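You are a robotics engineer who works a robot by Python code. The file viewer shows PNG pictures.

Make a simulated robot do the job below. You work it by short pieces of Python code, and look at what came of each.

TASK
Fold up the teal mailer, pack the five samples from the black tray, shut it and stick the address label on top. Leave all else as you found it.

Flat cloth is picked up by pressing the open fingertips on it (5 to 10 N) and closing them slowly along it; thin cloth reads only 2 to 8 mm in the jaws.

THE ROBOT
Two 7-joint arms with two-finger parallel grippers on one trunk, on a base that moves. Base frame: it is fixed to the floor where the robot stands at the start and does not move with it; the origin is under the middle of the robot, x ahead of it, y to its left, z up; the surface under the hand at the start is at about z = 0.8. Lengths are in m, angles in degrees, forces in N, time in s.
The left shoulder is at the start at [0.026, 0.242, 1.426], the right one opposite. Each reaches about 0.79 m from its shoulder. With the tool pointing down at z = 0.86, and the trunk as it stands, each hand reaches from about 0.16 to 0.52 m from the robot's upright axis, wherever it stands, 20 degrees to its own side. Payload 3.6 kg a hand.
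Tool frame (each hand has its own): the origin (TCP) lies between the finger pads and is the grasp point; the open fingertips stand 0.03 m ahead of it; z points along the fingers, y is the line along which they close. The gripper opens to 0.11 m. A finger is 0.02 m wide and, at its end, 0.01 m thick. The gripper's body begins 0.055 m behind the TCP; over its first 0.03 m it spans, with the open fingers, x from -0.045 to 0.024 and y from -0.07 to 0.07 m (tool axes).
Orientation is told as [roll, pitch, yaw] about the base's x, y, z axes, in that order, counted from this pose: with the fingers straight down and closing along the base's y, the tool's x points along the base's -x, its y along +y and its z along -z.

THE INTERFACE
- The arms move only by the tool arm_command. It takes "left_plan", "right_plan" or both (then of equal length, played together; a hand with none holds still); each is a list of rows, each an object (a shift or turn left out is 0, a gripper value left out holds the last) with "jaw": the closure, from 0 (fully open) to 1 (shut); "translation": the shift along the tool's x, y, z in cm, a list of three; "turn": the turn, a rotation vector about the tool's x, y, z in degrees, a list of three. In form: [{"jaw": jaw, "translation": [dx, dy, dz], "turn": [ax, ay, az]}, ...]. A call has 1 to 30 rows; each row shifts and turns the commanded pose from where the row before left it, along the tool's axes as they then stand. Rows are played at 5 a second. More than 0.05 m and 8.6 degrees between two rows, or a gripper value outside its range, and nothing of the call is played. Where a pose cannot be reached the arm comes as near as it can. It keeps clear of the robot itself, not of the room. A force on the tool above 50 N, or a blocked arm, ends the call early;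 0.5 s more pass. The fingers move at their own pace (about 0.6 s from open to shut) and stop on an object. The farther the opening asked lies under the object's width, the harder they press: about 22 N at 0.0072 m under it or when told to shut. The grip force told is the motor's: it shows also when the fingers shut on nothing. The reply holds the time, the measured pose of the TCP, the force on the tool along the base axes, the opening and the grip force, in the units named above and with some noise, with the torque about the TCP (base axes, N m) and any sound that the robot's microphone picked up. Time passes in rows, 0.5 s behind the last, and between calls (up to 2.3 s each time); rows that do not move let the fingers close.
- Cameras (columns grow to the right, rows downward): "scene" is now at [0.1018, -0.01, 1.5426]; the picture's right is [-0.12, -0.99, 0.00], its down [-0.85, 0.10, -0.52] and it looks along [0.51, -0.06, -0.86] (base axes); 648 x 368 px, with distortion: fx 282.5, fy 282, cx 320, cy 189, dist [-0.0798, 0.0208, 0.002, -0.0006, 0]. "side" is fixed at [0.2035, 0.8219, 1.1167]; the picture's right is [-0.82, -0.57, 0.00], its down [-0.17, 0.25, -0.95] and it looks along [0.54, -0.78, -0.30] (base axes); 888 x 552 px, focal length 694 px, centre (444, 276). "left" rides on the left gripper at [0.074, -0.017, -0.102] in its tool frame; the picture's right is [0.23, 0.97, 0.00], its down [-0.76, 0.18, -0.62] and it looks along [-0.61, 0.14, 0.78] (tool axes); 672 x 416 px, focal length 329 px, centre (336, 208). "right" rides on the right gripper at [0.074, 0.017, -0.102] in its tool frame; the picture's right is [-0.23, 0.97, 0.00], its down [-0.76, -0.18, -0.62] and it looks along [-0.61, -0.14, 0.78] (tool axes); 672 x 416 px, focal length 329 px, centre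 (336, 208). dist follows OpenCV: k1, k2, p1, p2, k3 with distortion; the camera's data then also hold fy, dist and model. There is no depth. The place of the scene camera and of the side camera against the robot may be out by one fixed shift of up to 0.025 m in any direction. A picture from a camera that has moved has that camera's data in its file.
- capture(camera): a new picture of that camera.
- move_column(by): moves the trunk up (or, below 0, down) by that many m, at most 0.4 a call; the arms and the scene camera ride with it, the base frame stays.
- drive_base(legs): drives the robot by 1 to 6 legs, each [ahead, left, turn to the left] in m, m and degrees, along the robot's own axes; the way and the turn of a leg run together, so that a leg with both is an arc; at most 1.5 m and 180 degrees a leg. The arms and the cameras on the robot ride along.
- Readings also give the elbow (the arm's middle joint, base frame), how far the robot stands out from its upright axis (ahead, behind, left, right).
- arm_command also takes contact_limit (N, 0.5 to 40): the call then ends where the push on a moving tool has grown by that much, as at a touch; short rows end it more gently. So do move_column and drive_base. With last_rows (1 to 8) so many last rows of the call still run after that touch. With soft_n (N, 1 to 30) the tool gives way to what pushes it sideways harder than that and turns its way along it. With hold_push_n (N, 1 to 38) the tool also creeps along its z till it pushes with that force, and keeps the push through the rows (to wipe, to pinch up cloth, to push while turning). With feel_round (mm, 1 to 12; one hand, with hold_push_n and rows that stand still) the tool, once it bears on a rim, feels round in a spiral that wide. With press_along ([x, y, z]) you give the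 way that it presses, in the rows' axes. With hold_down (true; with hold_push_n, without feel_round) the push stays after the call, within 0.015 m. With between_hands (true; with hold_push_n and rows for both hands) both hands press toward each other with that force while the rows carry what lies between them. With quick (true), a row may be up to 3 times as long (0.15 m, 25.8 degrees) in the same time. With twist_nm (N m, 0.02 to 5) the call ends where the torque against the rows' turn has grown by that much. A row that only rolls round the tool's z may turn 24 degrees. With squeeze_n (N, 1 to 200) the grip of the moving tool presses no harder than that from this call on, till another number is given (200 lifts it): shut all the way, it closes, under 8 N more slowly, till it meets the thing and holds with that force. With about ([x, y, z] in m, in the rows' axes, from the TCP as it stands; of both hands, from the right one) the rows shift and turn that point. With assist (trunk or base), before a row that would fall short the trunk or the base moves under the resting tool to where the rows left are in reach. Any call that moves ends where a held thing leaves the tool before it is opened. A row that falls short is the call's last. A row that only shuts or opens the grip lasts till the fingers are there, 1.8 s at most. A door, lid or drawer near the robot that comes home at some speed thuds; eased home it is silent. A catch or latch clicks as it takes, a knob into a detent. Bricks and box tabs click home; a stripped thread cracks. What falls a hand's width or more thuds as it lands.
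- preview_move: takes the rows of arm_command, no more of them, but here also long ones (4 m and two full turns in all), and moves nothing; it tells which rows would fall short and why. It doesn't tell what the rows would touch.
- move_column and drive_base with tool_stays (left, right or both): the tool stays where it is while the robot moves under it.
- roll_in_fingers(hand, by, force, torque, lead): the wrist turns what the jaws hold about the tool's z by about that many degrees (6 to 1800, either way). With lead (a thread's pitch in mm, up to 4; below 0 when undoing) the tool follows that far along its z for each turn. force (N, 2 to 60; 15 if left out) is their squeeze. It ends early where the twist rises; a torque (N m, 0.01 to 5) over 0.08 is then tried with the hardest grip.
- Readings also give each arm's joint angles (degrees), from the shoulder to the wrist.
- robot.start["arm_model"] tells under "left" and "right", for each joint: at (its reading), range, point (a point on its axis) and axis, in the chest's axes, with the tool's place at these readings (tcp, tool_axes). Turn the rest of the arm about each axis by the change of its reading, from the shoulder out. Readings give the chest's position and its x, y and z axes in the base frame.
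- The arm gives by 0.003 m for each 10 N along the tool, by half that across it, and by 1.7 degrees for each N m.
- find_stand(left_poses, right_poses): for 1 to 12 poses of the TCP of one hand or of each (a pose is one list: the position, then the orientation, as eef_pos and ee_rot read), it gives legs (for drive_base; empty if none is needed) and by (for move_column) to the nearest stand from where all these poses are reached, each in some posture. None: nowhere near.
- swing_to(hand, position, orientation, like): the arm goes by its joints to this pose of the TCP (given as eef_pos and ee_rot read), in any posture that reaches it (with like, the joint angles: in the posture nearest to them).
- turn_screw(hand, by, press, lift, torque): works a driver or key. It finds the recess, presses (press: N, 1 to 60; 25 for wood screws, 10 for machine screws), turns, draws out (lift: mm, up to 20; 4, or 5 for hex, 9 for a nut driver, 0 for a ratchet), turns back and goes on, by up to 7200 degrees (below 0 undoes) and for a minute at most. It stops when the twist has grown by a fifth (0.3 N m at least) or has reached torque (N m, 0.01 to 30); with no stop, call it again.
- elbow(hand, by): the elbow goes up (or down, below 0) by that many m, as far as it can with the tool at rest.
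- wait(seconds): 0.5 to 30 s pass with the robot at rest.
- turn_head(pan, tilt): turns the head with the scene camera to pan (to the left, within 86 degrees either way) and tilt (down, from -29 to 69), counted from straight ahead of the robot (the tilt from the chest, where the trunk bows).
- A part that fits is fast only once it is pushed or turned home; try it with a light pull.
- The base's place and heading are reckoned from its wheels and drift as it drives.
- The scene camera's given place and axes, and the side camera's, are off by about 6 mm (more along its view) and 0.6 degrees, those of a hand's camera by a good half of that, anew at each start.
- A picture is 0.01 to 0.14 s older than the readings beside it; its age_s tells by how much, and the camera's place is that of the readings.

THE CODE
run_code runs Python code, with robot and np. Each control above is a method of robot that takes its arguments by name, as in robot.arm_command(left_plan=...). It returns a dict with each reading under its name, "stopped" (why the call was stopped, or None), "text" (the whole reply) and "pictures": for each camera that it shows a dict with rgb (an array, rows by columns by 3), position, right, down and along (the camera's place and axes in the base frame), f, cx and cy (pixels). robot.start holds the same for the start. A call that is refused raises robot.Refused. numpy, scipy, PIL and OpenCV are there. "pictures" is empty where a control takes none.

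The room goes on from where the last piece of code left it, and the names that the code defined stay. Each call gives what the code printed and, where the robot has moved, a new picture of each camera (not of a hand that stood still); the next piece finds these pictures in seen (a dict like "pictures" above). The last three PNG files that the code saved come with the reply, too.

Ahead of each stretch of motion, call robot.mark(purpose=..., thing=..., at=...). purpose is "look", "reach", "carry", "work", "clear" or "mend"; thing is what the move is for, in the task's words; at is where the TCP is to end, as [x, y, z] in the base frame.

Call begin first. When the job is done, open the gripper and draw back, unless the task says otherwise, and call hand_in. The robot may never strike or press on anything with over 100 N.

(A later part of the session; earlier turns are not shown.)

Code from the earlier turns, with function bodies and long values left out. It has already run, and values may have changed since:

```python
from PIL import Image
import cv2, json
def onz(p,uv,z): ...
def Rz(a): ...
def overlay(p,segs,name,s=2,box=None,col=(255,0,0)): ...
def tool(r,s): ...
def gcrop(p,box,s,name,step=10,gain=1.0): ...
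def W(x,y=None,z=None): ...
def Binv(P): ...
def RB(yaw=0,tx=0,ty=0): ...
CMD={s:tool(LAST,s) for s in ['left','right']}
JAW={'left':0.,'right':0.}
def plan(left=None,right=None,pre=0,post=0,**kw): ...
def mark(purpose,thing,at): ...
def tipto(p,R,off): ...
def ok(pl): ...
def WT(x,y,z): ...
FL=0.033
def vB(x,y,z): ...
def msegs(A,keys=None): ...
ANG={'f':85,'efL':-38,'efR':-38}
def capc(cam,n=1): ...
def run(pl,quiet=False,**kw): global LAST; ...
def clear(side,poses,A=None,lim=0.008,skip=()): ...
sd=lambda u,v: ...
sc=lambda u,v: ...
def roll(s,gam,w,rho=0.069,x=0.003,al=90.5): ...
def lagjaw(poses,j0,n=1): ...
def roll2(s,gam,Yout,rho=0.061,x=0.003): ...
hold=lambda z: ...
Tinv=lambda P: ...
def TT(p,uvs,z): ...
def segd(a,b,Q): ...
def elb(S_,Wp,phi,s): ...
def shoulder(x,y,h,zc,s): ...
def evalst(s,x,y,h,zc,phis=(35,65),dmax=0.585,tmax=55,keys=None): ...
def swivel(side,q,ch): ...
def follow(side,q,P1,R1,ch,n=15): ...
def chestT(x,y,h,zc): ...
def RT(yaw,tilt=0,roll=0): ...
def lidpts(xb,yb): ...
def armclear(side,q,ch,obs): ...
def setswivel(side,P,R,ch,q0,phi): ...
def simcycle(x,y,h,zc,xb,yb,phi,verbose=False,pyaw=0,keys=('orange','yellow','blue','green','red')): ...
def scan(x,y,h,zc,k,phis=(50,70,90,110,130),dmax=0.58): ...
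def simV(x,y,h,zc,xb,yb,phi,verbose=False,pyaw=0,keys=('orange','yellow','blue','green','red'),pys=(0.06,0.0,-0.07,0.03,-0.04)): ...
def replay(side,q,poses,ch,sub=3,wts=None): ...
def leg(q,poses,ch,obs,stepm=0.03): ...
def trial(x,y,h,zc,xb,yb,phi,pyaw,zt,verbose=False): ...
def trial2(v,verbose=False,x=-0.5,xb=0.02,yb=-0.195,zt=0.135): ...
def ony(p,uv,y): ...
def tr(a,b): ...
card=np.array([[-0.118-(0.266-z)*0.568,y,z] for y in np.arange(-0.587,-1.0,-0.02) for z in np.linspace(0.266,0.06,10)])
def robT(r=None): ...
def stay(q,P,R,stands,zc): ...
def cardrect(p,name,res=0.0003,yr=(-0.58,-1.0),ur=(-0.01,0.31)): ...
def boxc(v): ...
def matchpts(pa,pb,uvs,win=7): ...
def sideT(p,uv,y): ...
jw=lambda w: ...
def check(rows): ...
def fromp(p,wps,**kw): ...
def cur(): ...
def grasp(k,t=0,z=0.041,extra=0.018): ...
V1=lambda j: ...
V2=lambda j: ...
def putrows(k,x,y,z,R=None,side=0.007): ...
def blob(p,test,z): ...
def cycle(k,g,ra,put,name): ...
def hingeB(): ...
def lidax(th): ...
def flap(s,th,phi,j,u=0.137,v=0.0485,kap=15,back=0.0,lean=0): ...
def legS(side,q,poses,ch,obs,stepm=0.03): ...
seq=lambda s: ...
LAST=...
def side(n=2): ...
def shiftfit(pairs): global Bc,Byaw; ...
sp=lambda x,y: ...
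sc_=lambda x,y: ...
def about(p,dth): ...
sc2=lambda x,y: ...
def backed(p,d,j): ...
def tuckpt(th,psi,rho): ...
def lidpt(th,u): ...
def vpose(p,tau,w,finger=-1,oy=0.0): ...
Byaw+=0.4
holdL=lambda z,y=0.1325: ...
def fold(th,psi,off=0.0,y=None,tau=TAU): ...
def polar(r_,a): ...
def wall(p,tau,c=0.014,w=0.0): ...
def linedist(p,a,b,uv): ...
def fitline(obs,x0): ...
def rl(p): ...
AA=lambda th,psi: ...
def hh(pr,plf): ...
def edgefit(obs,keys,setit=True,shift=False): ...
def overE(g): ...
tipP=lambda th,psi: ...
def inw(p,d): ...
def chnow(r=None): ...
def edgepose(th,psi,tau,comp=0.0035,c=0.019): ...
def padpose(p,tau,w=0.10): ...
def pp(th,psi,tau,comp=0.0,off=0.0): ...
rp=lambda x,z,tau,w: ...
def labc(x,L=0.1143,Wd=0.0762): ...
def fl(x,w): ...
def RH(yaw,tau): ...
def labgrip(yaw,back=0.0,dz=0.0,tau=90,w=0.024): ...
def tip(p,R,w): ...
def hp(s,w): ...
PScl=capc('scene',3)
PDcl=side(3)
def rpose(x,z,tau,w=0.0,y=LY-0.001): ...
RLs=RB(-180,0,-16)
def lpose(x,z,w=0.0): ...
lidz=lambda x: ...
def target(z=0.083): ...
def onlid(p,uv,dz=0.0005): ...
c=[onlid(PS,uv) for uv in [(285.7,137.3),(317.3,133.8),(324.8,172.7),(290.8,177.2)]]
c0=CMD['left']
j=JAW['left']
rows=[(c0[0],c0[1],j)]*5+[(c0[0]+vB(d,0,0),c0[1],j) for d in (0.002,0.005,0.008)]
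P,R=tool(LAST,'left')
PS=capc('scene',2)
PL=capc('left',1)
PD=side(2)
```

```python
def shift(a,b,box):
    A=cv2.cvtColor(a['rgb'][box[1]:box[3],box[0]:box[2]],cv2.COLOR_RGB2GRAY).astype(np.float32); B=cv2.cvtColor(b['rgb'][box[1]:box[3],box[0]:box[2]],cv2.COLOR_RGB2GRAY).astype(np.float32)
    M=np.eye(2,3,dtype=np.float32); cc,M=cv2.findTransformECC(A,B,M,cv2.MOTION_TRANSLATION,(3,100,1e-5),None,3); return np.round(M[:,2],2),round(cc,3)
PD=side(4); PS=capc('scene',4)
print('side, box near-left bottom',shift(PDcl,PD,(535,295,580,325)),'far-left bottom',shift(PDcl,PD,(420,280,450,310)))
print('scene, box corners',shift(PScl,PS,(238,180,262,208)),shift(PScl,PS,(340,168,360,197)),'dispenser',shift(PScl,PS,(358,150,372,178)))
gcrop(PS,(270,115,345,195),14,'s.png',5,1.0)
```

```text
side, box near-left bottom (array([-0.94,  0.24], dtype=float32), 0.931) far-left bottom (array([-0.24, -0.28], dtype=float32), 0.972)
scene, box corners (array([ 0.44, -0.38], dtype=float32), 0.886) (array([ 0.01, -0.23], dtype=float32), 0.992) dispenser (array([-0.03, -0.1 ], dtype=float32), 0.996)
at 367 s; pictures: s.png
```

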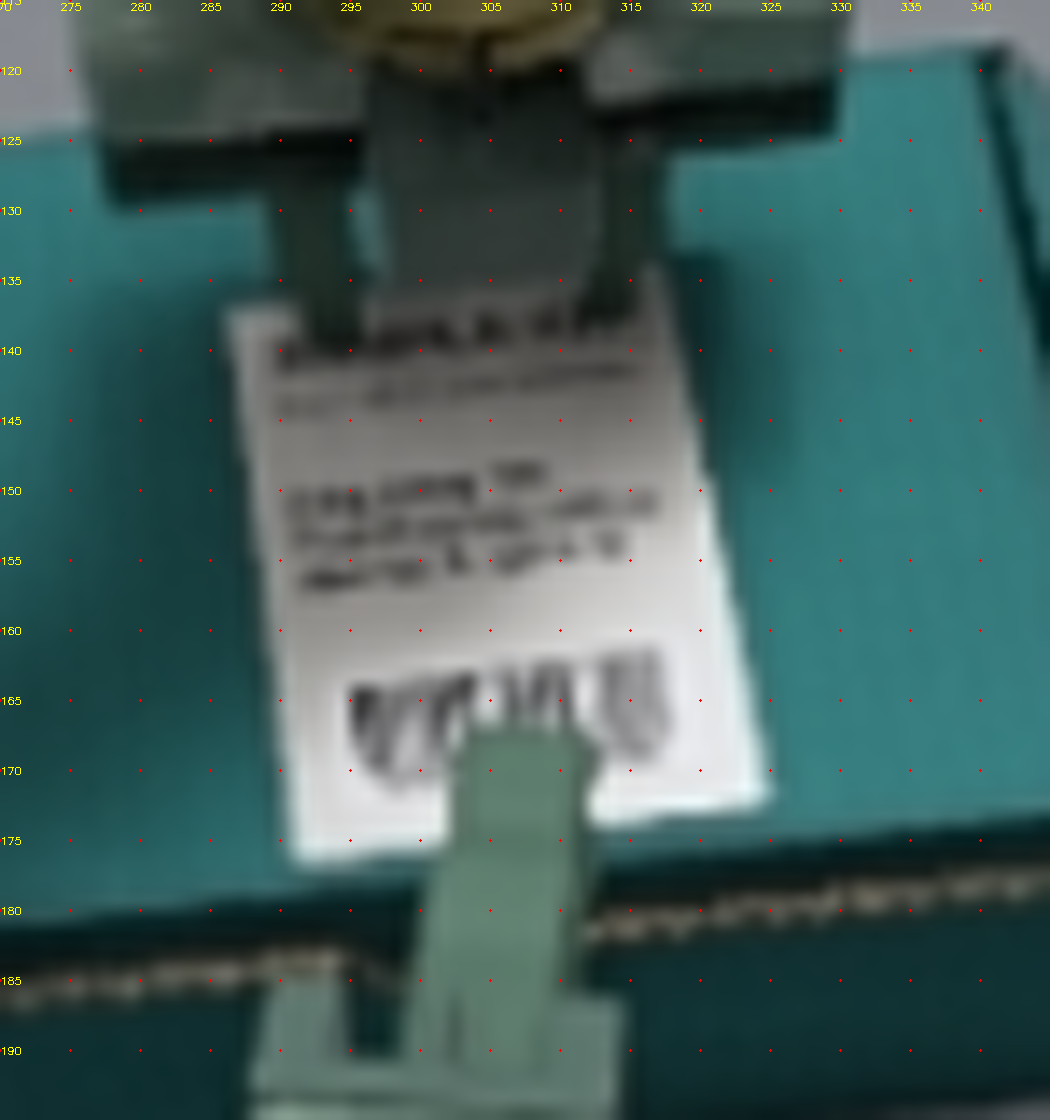

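```python
LY=-0.0165
ch=chnow(); qR=np.array(LAST['right_joint angles'],float)
REST=[rpose(-0.080,0.118,80,0.02,-0.03),tip(WT(-0.075,-0.29,0.16),RH(-14,68),0.07),tip(WT(-0.085,-0.34,0.185),RH(-15,60),0.11)]
print(legS('right',qR,REST,ch,[card]))
lz=lambda x:0.0845-(0.092-x)*0.035
def station(x,x0,w0,d=0.005):
    up=0.006; z=lz(x)
    return [lpose(x0,lz(x0)+up-0.002,w0),lpose(x0+(x-x0)*0.3,z+up+0.001,w0*0.55),lpose(x0+(x-x0)*0.8,z+up+0.001,w0*0.1),lpose(x,z+up-0.001,0.0),lpose(x,z,0.0),lpose(x,z-d,0.0),lpose(x,z-d-0.0003,0.0),
            lpose(x,z-d-0.0006,0.016),lpose(x,z-d-0.0009,0.034),lpose(x,z-d-0.001,0.050)]
Ls=station(0.034,0.035,0.036); Rs=plan(right=REST,step=0.025,ang=5,smooth=0.02,)['right']; print(len(Ls),len(Rs))
n=max(len(Ls),len(Rs)); pl={'left':Ls+[Ls[-1]]*(n-len(Ls)),'right':Rs+[Rs[-1]]*(n-len(Rs))}
clear('right',pl['right'],lim=0.007); print([hh(a,b) for a,b in zip(pl['right'],pl['left'])])
if ok(pl):
    mark('work','address label (rub it down)',Ls[-1][0]); run(pl)
    P,R=tool(LAST,'left'); print(Binv(P+R@np.array([-0.008,0,FL])))
    PL=capc('left',1); PD=side(2); gcrop(PD,(420,150,650,325),6,'d.png',10,1.3)
```

```text
(array([  48.9724,   32.6264,  -94.7866,  130.3781,   41.4455, -144.9126,   67.041 ]), array([0.0668]), np.float64(2.2845508618479313e-05), (13, 4), np.float64(10.266369583216772))
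10 9
[np.float64(0.059), np.float64(0.057), np.float64(0.059), np.float64(0.065), np.float64(0.074), np.float64(0.083), np.float64(0.088), np.float64(0.094), np.float64(0.098), np.float64(0.098)]
10 rows: every row is in reach
t 369.8 stopped: None chest [0.1216, -0.1144, 1.303]
 left  B=[ 31.5 -20.6 117.7] rpy=[  0.   16.6 179.9] F=[ 1.5 -5.3 14.1] M=[ 0.18 -0.06 -0.02] w=0.0487 g=0.1 err=[-1.1 -4.1  7.3] q=[ 70  -4 -91  48  79 -78 -98]
 right B=[-158.  -136.4  203.6] rpy=[-60.    0.   74.4] F=[-0.3 -0.1 -0.2] M=[ 0.03 -0.01  0.01] w=0.1097 g=0.0 err=[-1.9 -0.2  2.1] q=[  48   32  -95  130   42 -146   68]
  > left joints allow a turn about the tool's z of: [70.0, -280.0]
  > right joints allow a turn about the tool's z of: [190.0, -290.0]
[ 0.0333 -0.0206  0.0838]
at 370 s; pictures: scene, right, left, side, d.png
```

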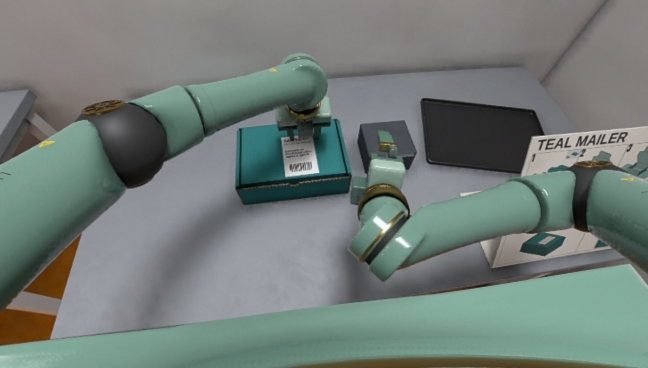

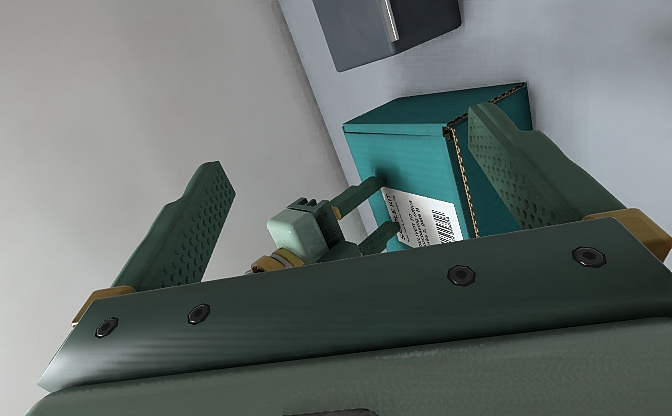

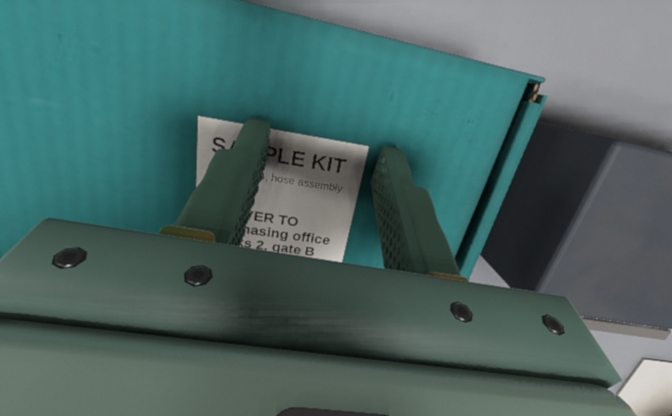

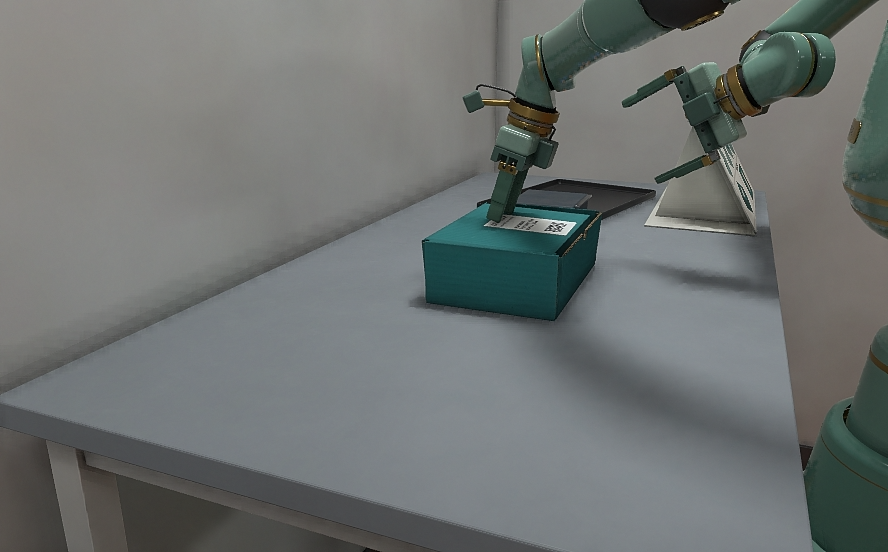

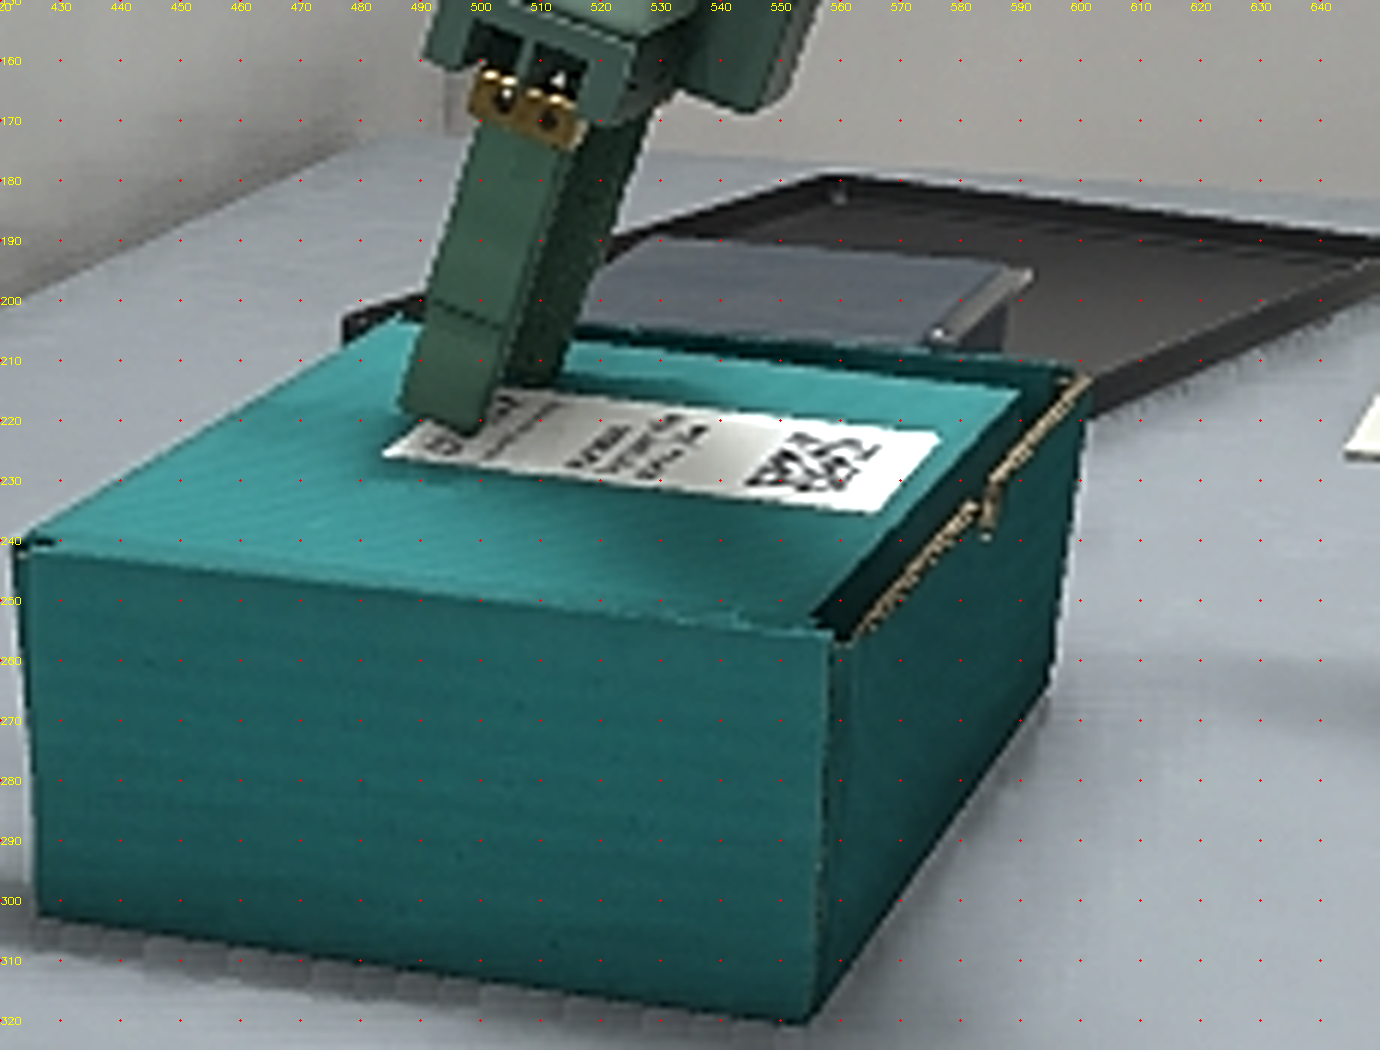

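```python
PS=capc('scene',3); PL=capc('left',2); PR=capc('right',2)
gcrop(PS,(228,110,360,210),10,'s.png',5,1.0); gcrop(PL,(180,100,420,280),5,'l.png',10,1.2); gcrop(PR,(330,70,540,260),6,'r.png',10,1.2)
```

```text
at 370 s; pictures: s.png, l.png, r.png
```

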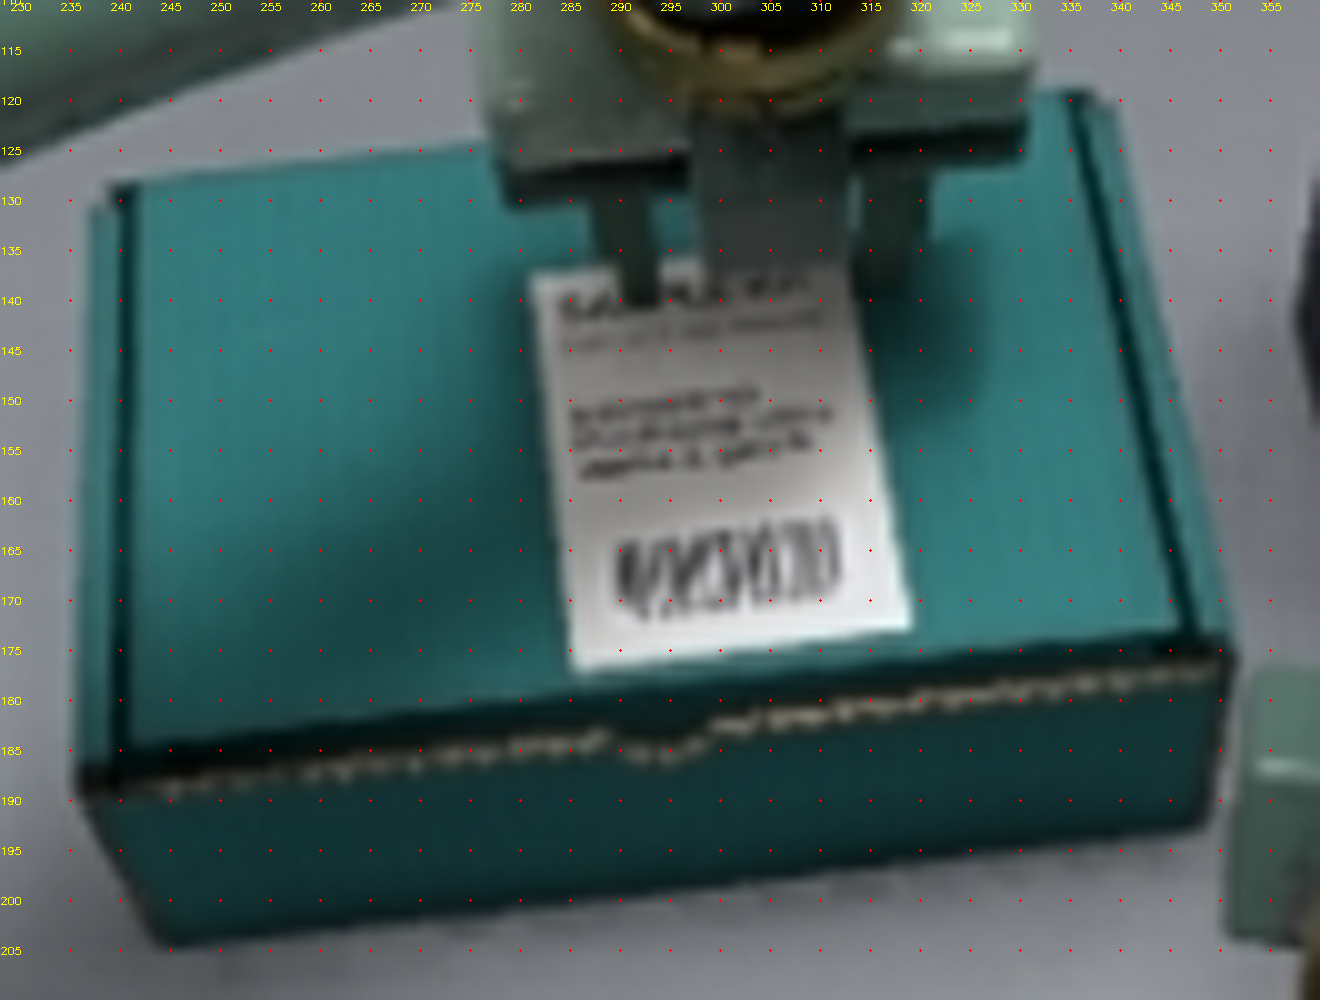

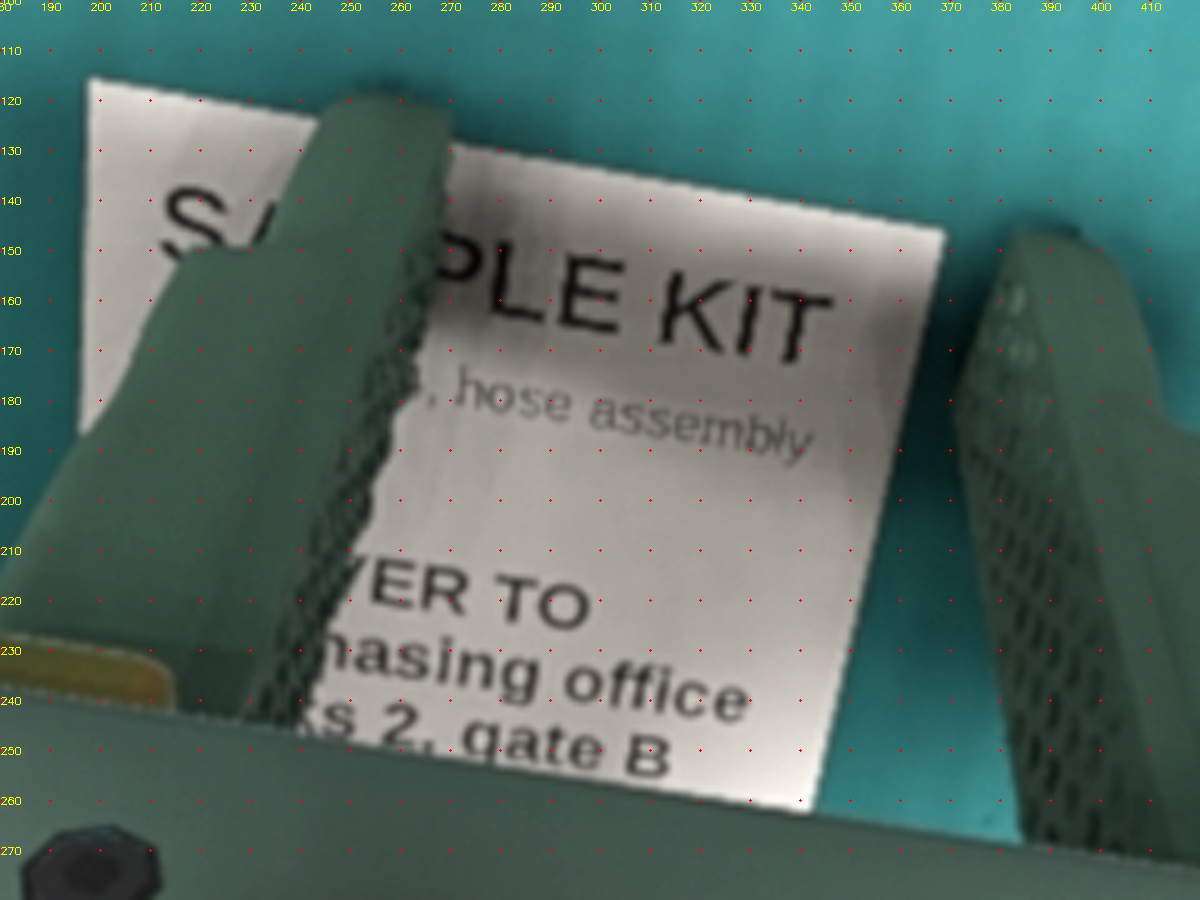

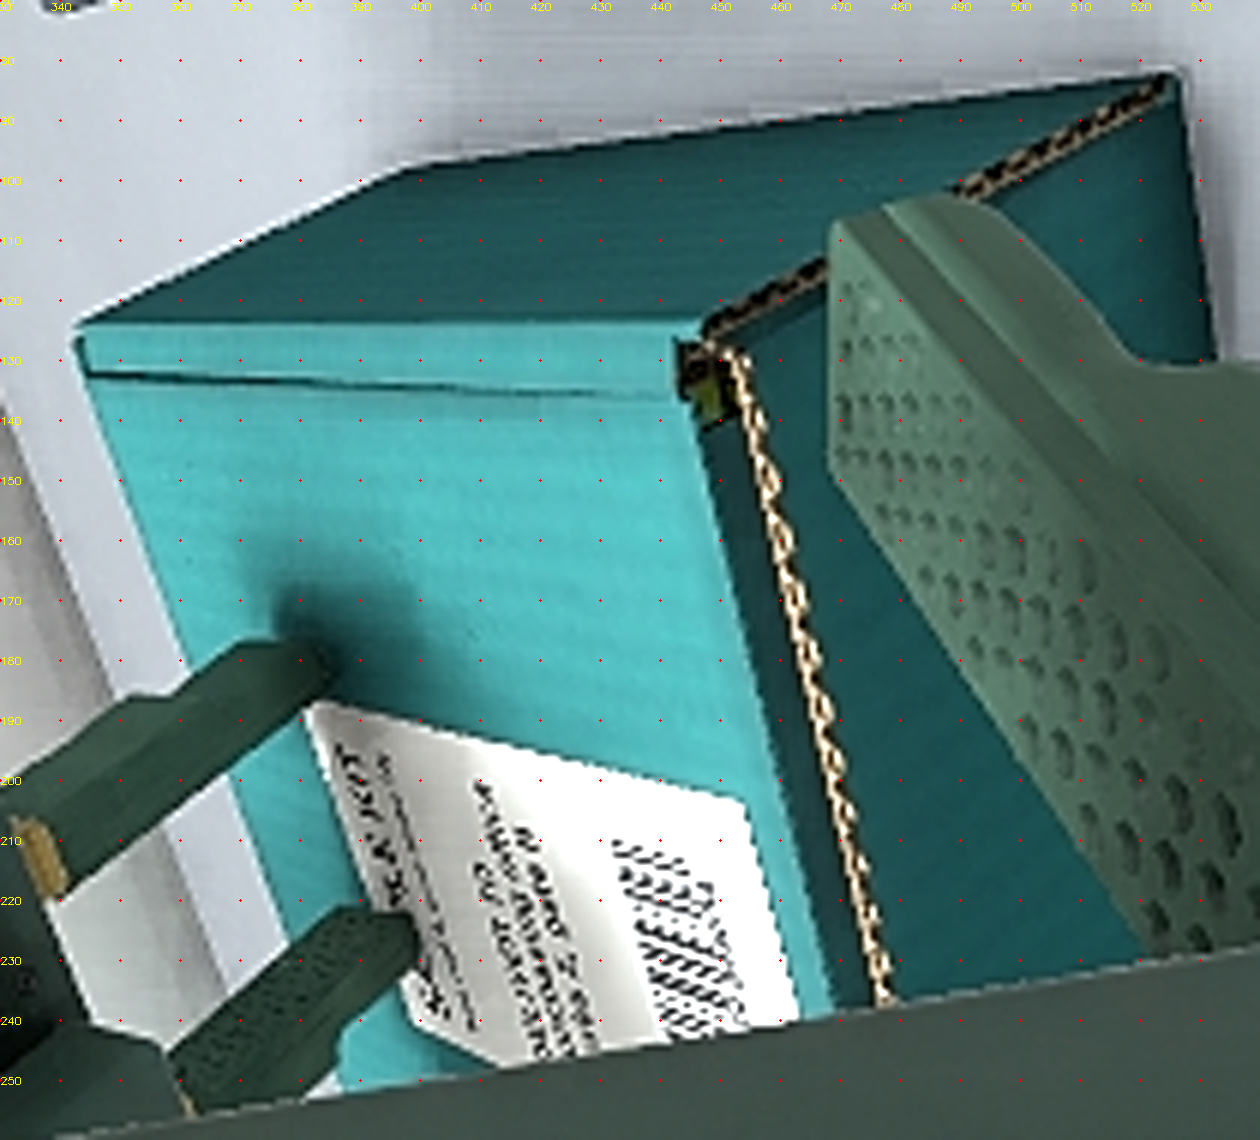

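```python
c=[onlid(PS,uv) for uv in [(280.8,137.3),(319.3,172.7),(285.2,177.3)]]; print(c)
fa=[onlid(PL,uv) for uv in [(197.7,115.3),(369.3,146.3)]]; print('left cam far corners',fa,onlid(PL,(342.5,262)))
print('right cam',onlid(PR,(380.5,186.7)),onlid(PR,(454,203.7)))
xf=(fa[0][0]+fa[1][0])/2; yf=(fa[0][1]+fa[1][1])/2; sk=(fa[1][0]-fa[0][0])/0.076; print(xf,yf,sk)
def dpose(s,z,w):   # s: distance from the far edge
    return (tipto(W(xf-s,yf-sk*s+0.0005,z),RLs,[-0.008,0,FL]),RLs,jw(w))
def dab(s,w,frm,d=0.0045,dwell=2):
    z=lz(xf-s); P0,R0_,j0=frm; p0=Binv(P0+R0_@np.array([-0.008,0,FL])); top=max(lz(p0[0]),z)+0.006
    a=(P0+np.array([0,0,top-0.001-p0[2]]),R0_,j0); e=dpose(s,top,w)
    mid=((a[0]+e[0])/2+[0,0,0.002],RLs,(j0+e[2])/2)
    return [a,mid,e,dpose(s,z+0.001,w),dpose(s,z-d+0.001,w),dpose(s,z-d,w)]+[dpose(s,z-d,w)]*(dwell-2)
now=lambda:(CMD['left'][0],CMD['left'][1],JAW['left'])
SS=[0.008,0.040,0.074,0.106]
mark('work','address label (press it on)',dpose(SS[-1],0.08,0.05)[0])
for s in SS[:2]:
    run({'left':dab(s,0.050,now())},quiet=True); P,R=tool(LAST,'left'); M=Rz(Byaw).T
    print(s,np.round(Binv(P+R@np.array([-0.008,0,FL])),4),np.round(M@np.array(LAST['left_force']),1),np.round(M@np.array(LAST['left_moment']),2),LAST['stopped'])
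```

```text
[array([0.0507, 0.0366, 0.084 ]), array([-0.064 , -0.0437,  0.0811]), array([-0.0662,  0.0336,  0.081 ])]
left cam far corners [array([0.0445, 0.0358, 0.0838]), array([ 0.0464, -0.0406,  0.0839])] [-0.017  -0.0423  0.0823]
right cam [ 0.0576 -0.0357  0.0841] [-0.0599 -0.0409  0.0812]
0.04545 -0.0023999999999999994 0.024999999999999988
0.008 [ 0.0383 -0.0017  0.0826] [ 1.7 -0.5 12.8] [ 0.14  0.01 -0.03] None
0.04 [ 0.0048 -0.0021  0.0826] [-1.6  2.6 12.3] [0.11 0.09 0.03] None
at 372 s; pictures: scene, left, side
```

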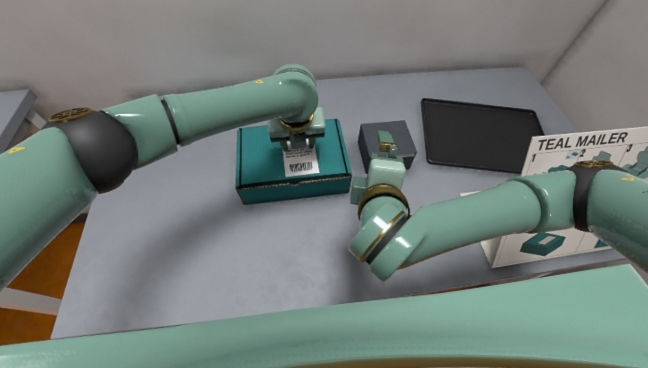

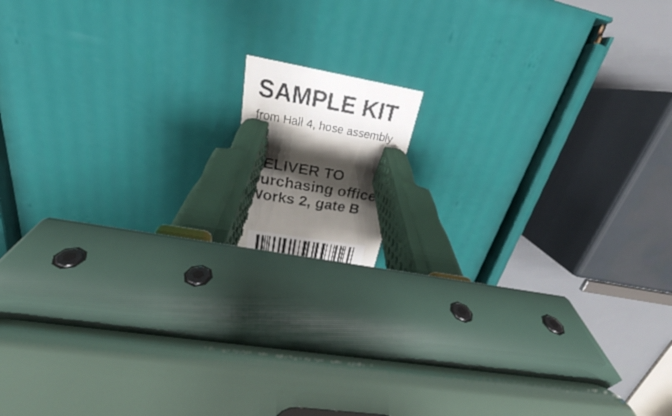

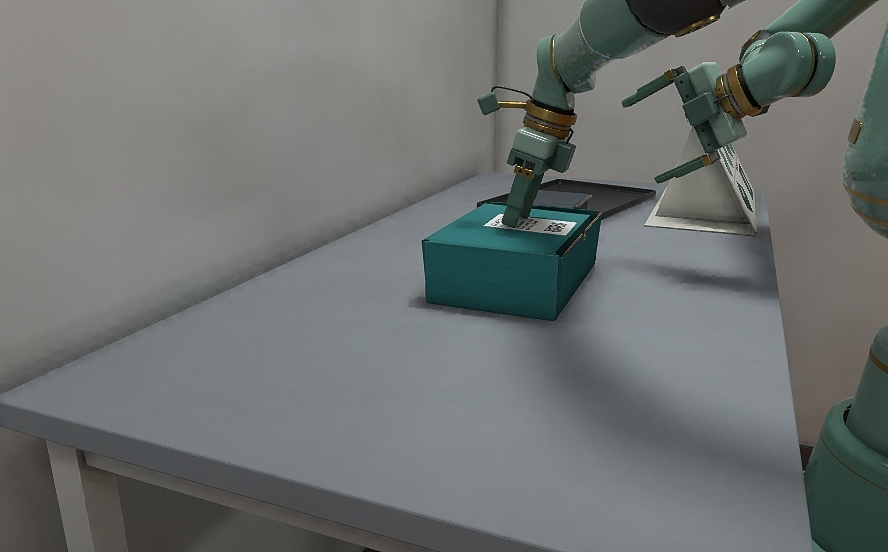

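```python
rr=(CMD['right'][0],CMD['right'][1],0.0); print([hh(rr,dpose(s,0.08,0.05)) for s in SS])
for s,w,d in [(0.074,0.050,0.004),(0.105,0.050,0.004),(0.105,0.0,0.0035),(0.074,0.0,0.0035),(0.040,0.0,0.0035)]:
    rows=dab(s,w,now(),d)
    if abs(rows[-1][2]-JAW['left'])>0.1: rows=[rows[0],(rows[1][0],RLs,rows[-1][2]),(rows[1][0]+[0,0,0.0005],RLs,rows[-1][2])]+rows[2:]
    run({'left':rows},quiet=True); P,R=tool(LAST,'left'); M=Rz(Byaw).T
    print(s,np.round(Binv(P+R@np.array([-0.008,0,FL])),4),np.round(M@np.array(LAST['left_force']),1),np.round(M@np.array(LAST['left_moment']),2),LAST['left_grip_width'],LAST['stopped'])
    if LAST['stopped'] or LAST['left_force'][2]>22 or LAST['left_force'][2]<4: break
PD=side(2); gcrop(PD,(420,150,650,325),6,'d.png',10,1.3)
```

```text
[np.float64(0.112), np.float64(0.096), np.float64(0.077), np.float64(0.06)]
0.074 [-0.0283 -0.0044  0.0809] [ 0.7 -0.  13.4] [ 0.12 -0.02 -0.01] 0.0498 None
0.105 [-0.0573 -0.0037  0.081 ] [-0.8  4.3 15.5] [ 0.09  0.05 -0.04] 0.0497 None
0.105 [-0.0598 -0.005   0.0808] [ 3.6 -1.7 13.4] [-0.12 -0.19 -0.04] 0.0011 None
0.074 [-0.0281 -0.0021  0.0819] [-1.2  2.3 12.6] [0.09 0.02 0.04] 0.0 None
0.04 [ 0.0066 -0.0035  0.0824] [ 0.1  1.4 12.4] [0.03 0.06 0.02] 0.0 None
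at 380 s; pictures: scene, left, side, d.png
```

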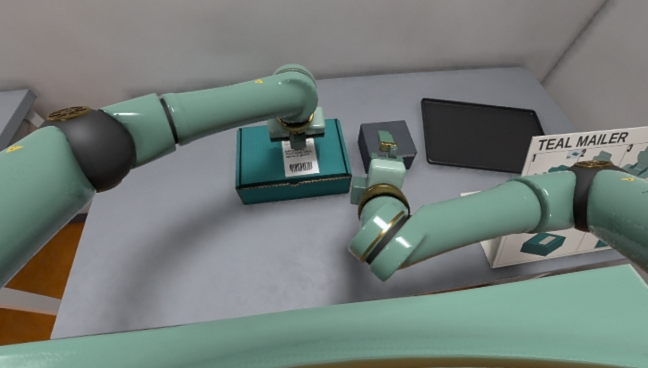

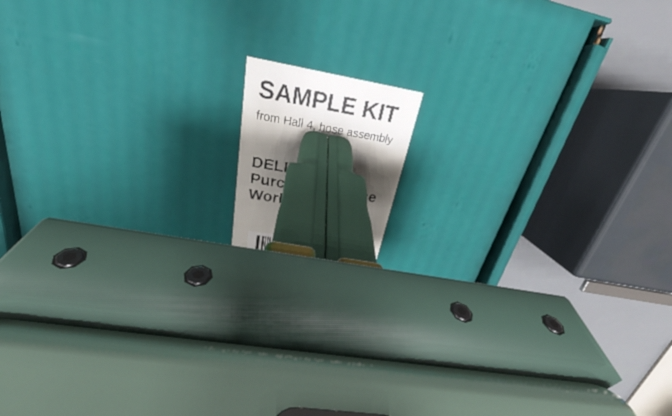

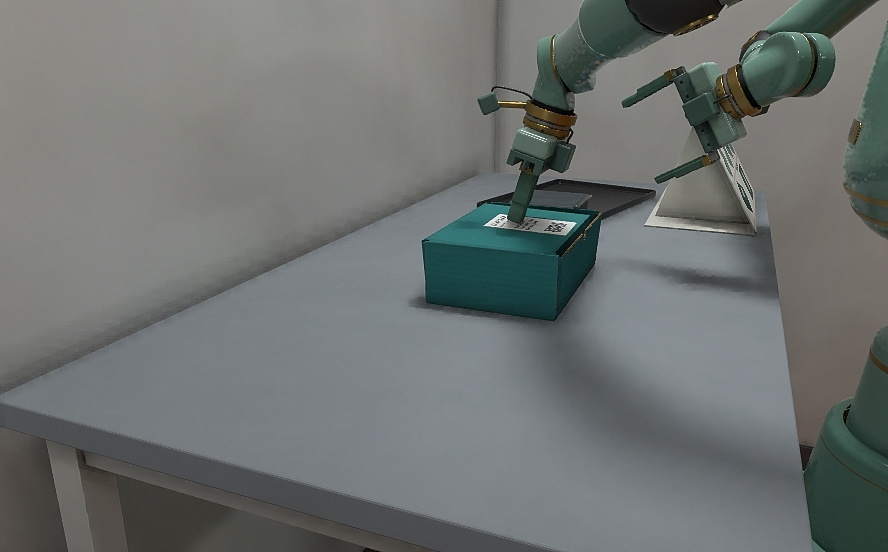

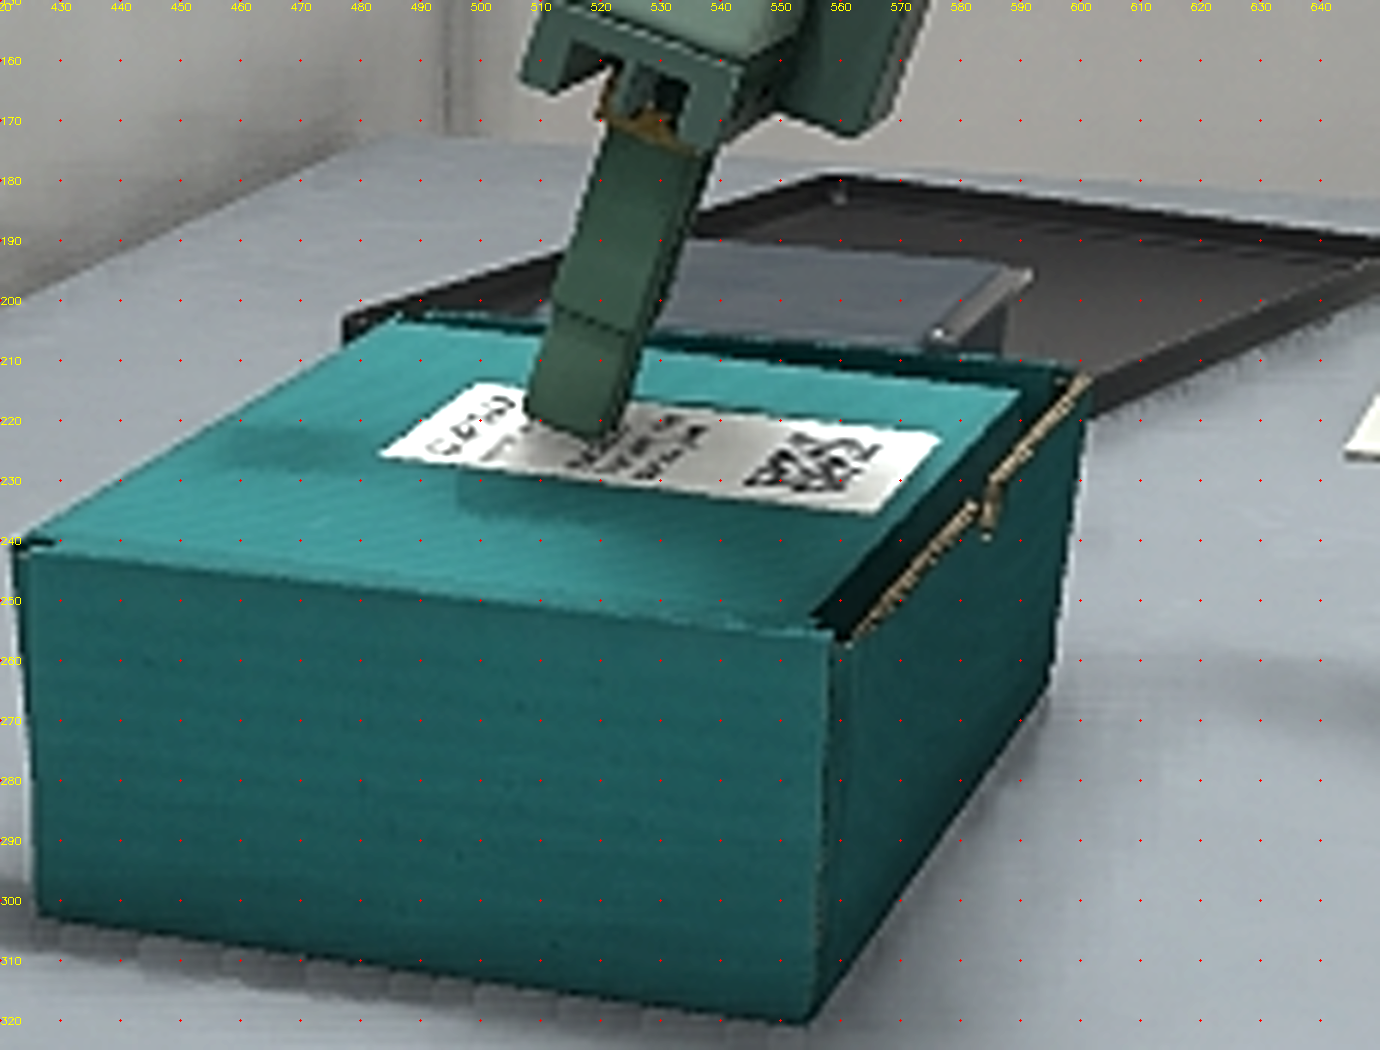

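```python
P0=CMD['left'][0]
OUT=[(P0+np.array([0,0,0.03]),RLs,1.0),tip(W(-0.015,0.07,0.17),RB(-160,-4,-16),0.06),tip(W(-0.05,0.19,0.205),RB(-130,-10,-14),0.11)]
pl=plan(left=OUT,step=0.03,ang=7,smooth=0.02)
print(legS('left',np.array(LAST['left_joint angles'],float),pl['left'],chnow(),[card]))
if ok(pl):
    mark('clear','mailer',OUT[-1][0]); run(pl)
PS=capc('scene',3); PD=side(3); PR=capc('right',2)
gcrop(PS,(220,90,560,270),4,'s.png',20,1.1); gcrop(PD,(410,170,670,330),5,'d.png',20,1.3)
```

```text
(array([ 75.0917,  49.7838, -82.1258, 110.3153,  94.3075, -86.209 , -44.3441]), array([0.343]), np.float64(0.00016046107801167466), (26, 2), np.float64(4.123477777635941))
11 rows: every row is in reach
t 382.7 stopped: None chest [0.1223, -0.1133, 1.3022]
 left  B=[-57.9 198.3 233.9] rpy=[  17.4    1.5 -131. ] F=[-0.3  0.1  0.1] M=[-0.01  0.   -0.01] w=0.1099 g=0.1 err=[ 0.   2.6 -2.6] q=[ 75  50 -83 111  93 -85 -45]
 right B=[-156.9 -135.5  200.6] rpy=[-59.9   0.   74.3] F=[-0.1  0.3 -0.9] M=[-0.02 -0.01  0.02] w=0.1097 g=0.0 err=[-0.9  0.7 -0.9] q=[  48   32  -95  131   42 -146   68]
  > left joints allow a turn about the tool's z of: [120.0, -210.0]
at 383 s; pictures: scene, left, side, s.png, d.png
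```

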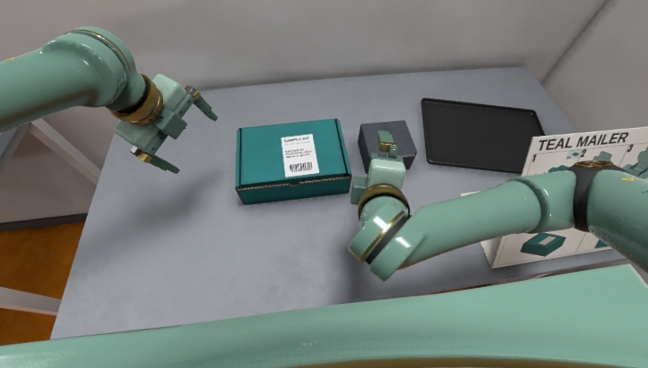

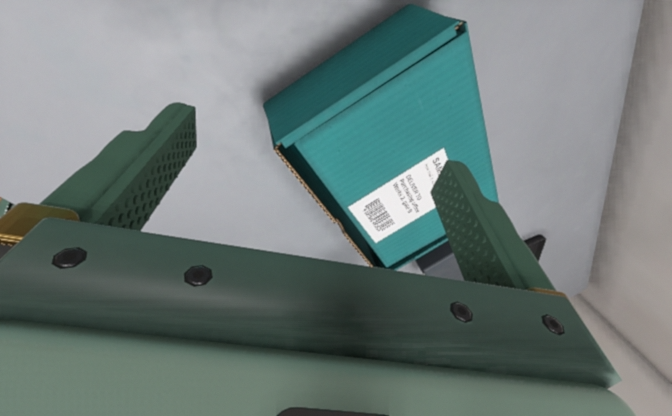

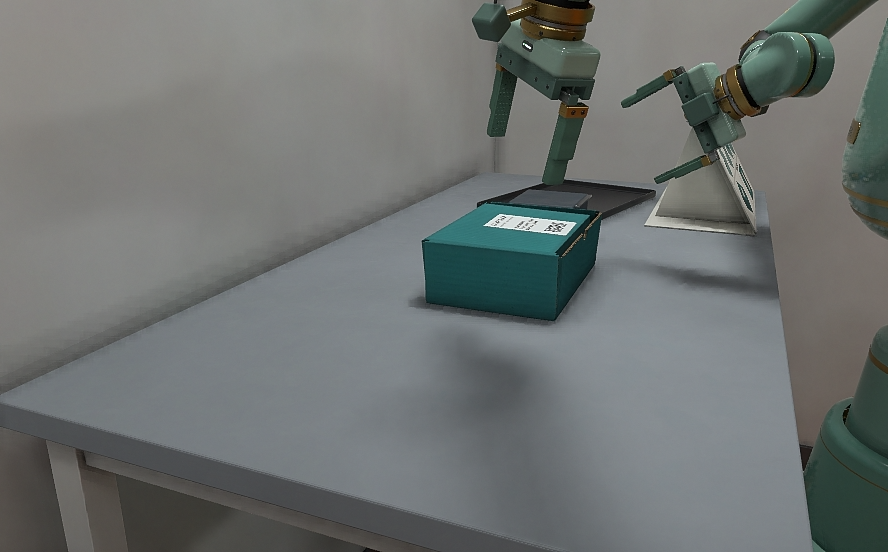

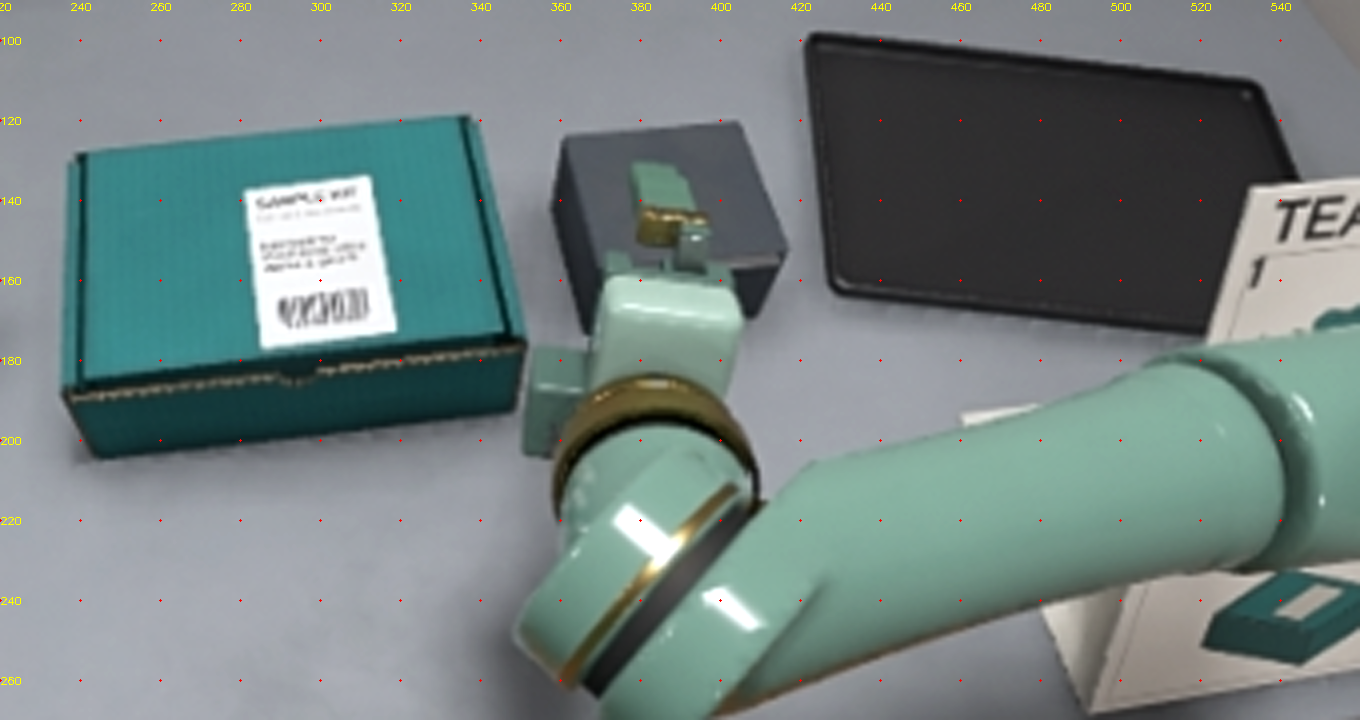

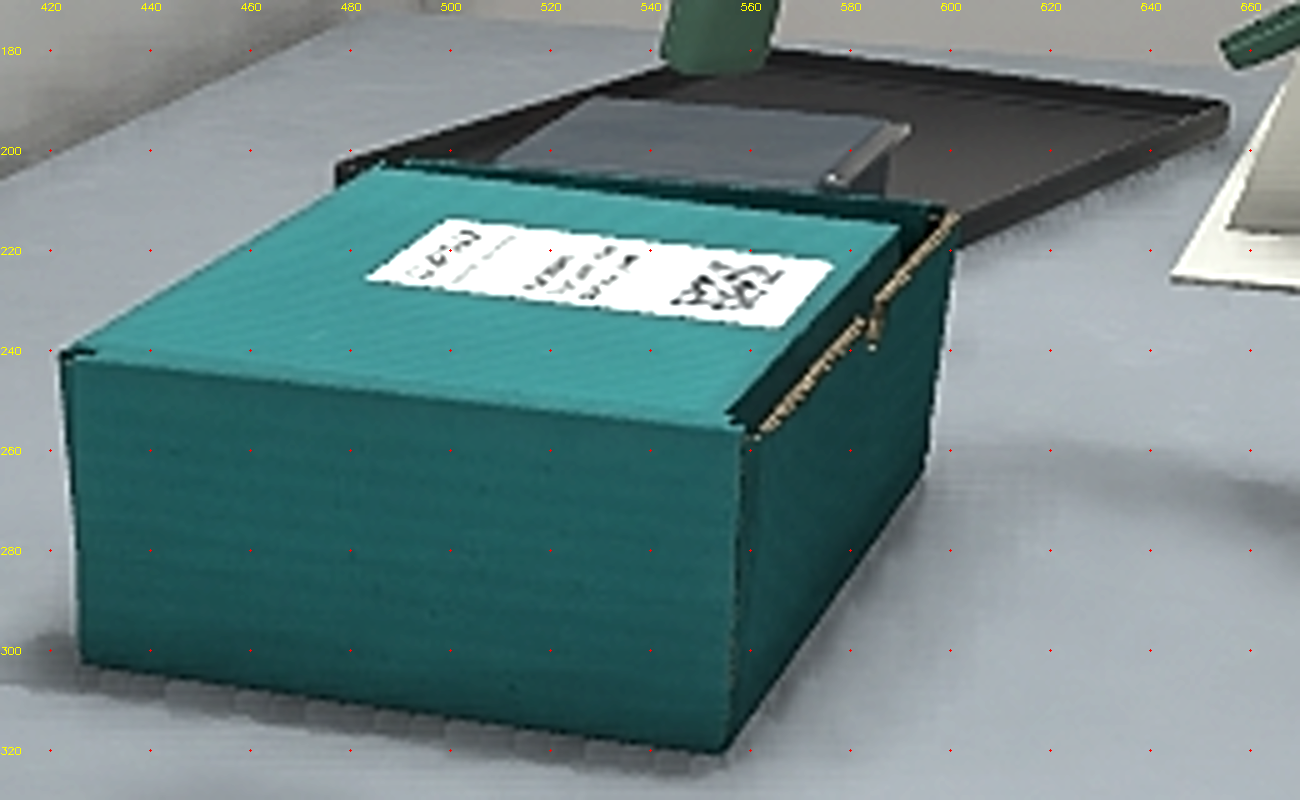

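```python
r=robot.wait(seconds=6); LAST=r
PD2=side(3)
print('lid front',shift(PD,PD2,(560,205,600,255)),'label',shift(PD,PD2,(480,208,580,240)))
a=robot.start['pictures']['side']['rgb']; b=PD2['rgb']; box=(400,50,800,340)
Image.fromarray(np.vstack([cv2.resize(x[box[1]:box[3],box[0]:box[2]],None,fx=2.5,fy=2.5,interpolation=cv2.INTER_CUBIC) for x in (a,b)])).save('cmp.png')
st={'rgb':a}; print('card',shift(st,PD2,(690,200,760,240)),'tray',shift(st,PD2,(625,183,652,212)))
```

```text
lid front (array([-0., -0.], dtype=float32), 1.0) label (array([-0.,  0.], dtype=float32), 1.0)
card (array([0.19, 0.03], dtype=float32), 0.9) tray (array([ 0.01, -0.02], dtype=float32), 1.0)
at 389 s; pictures: scene, side, cmp.png
```

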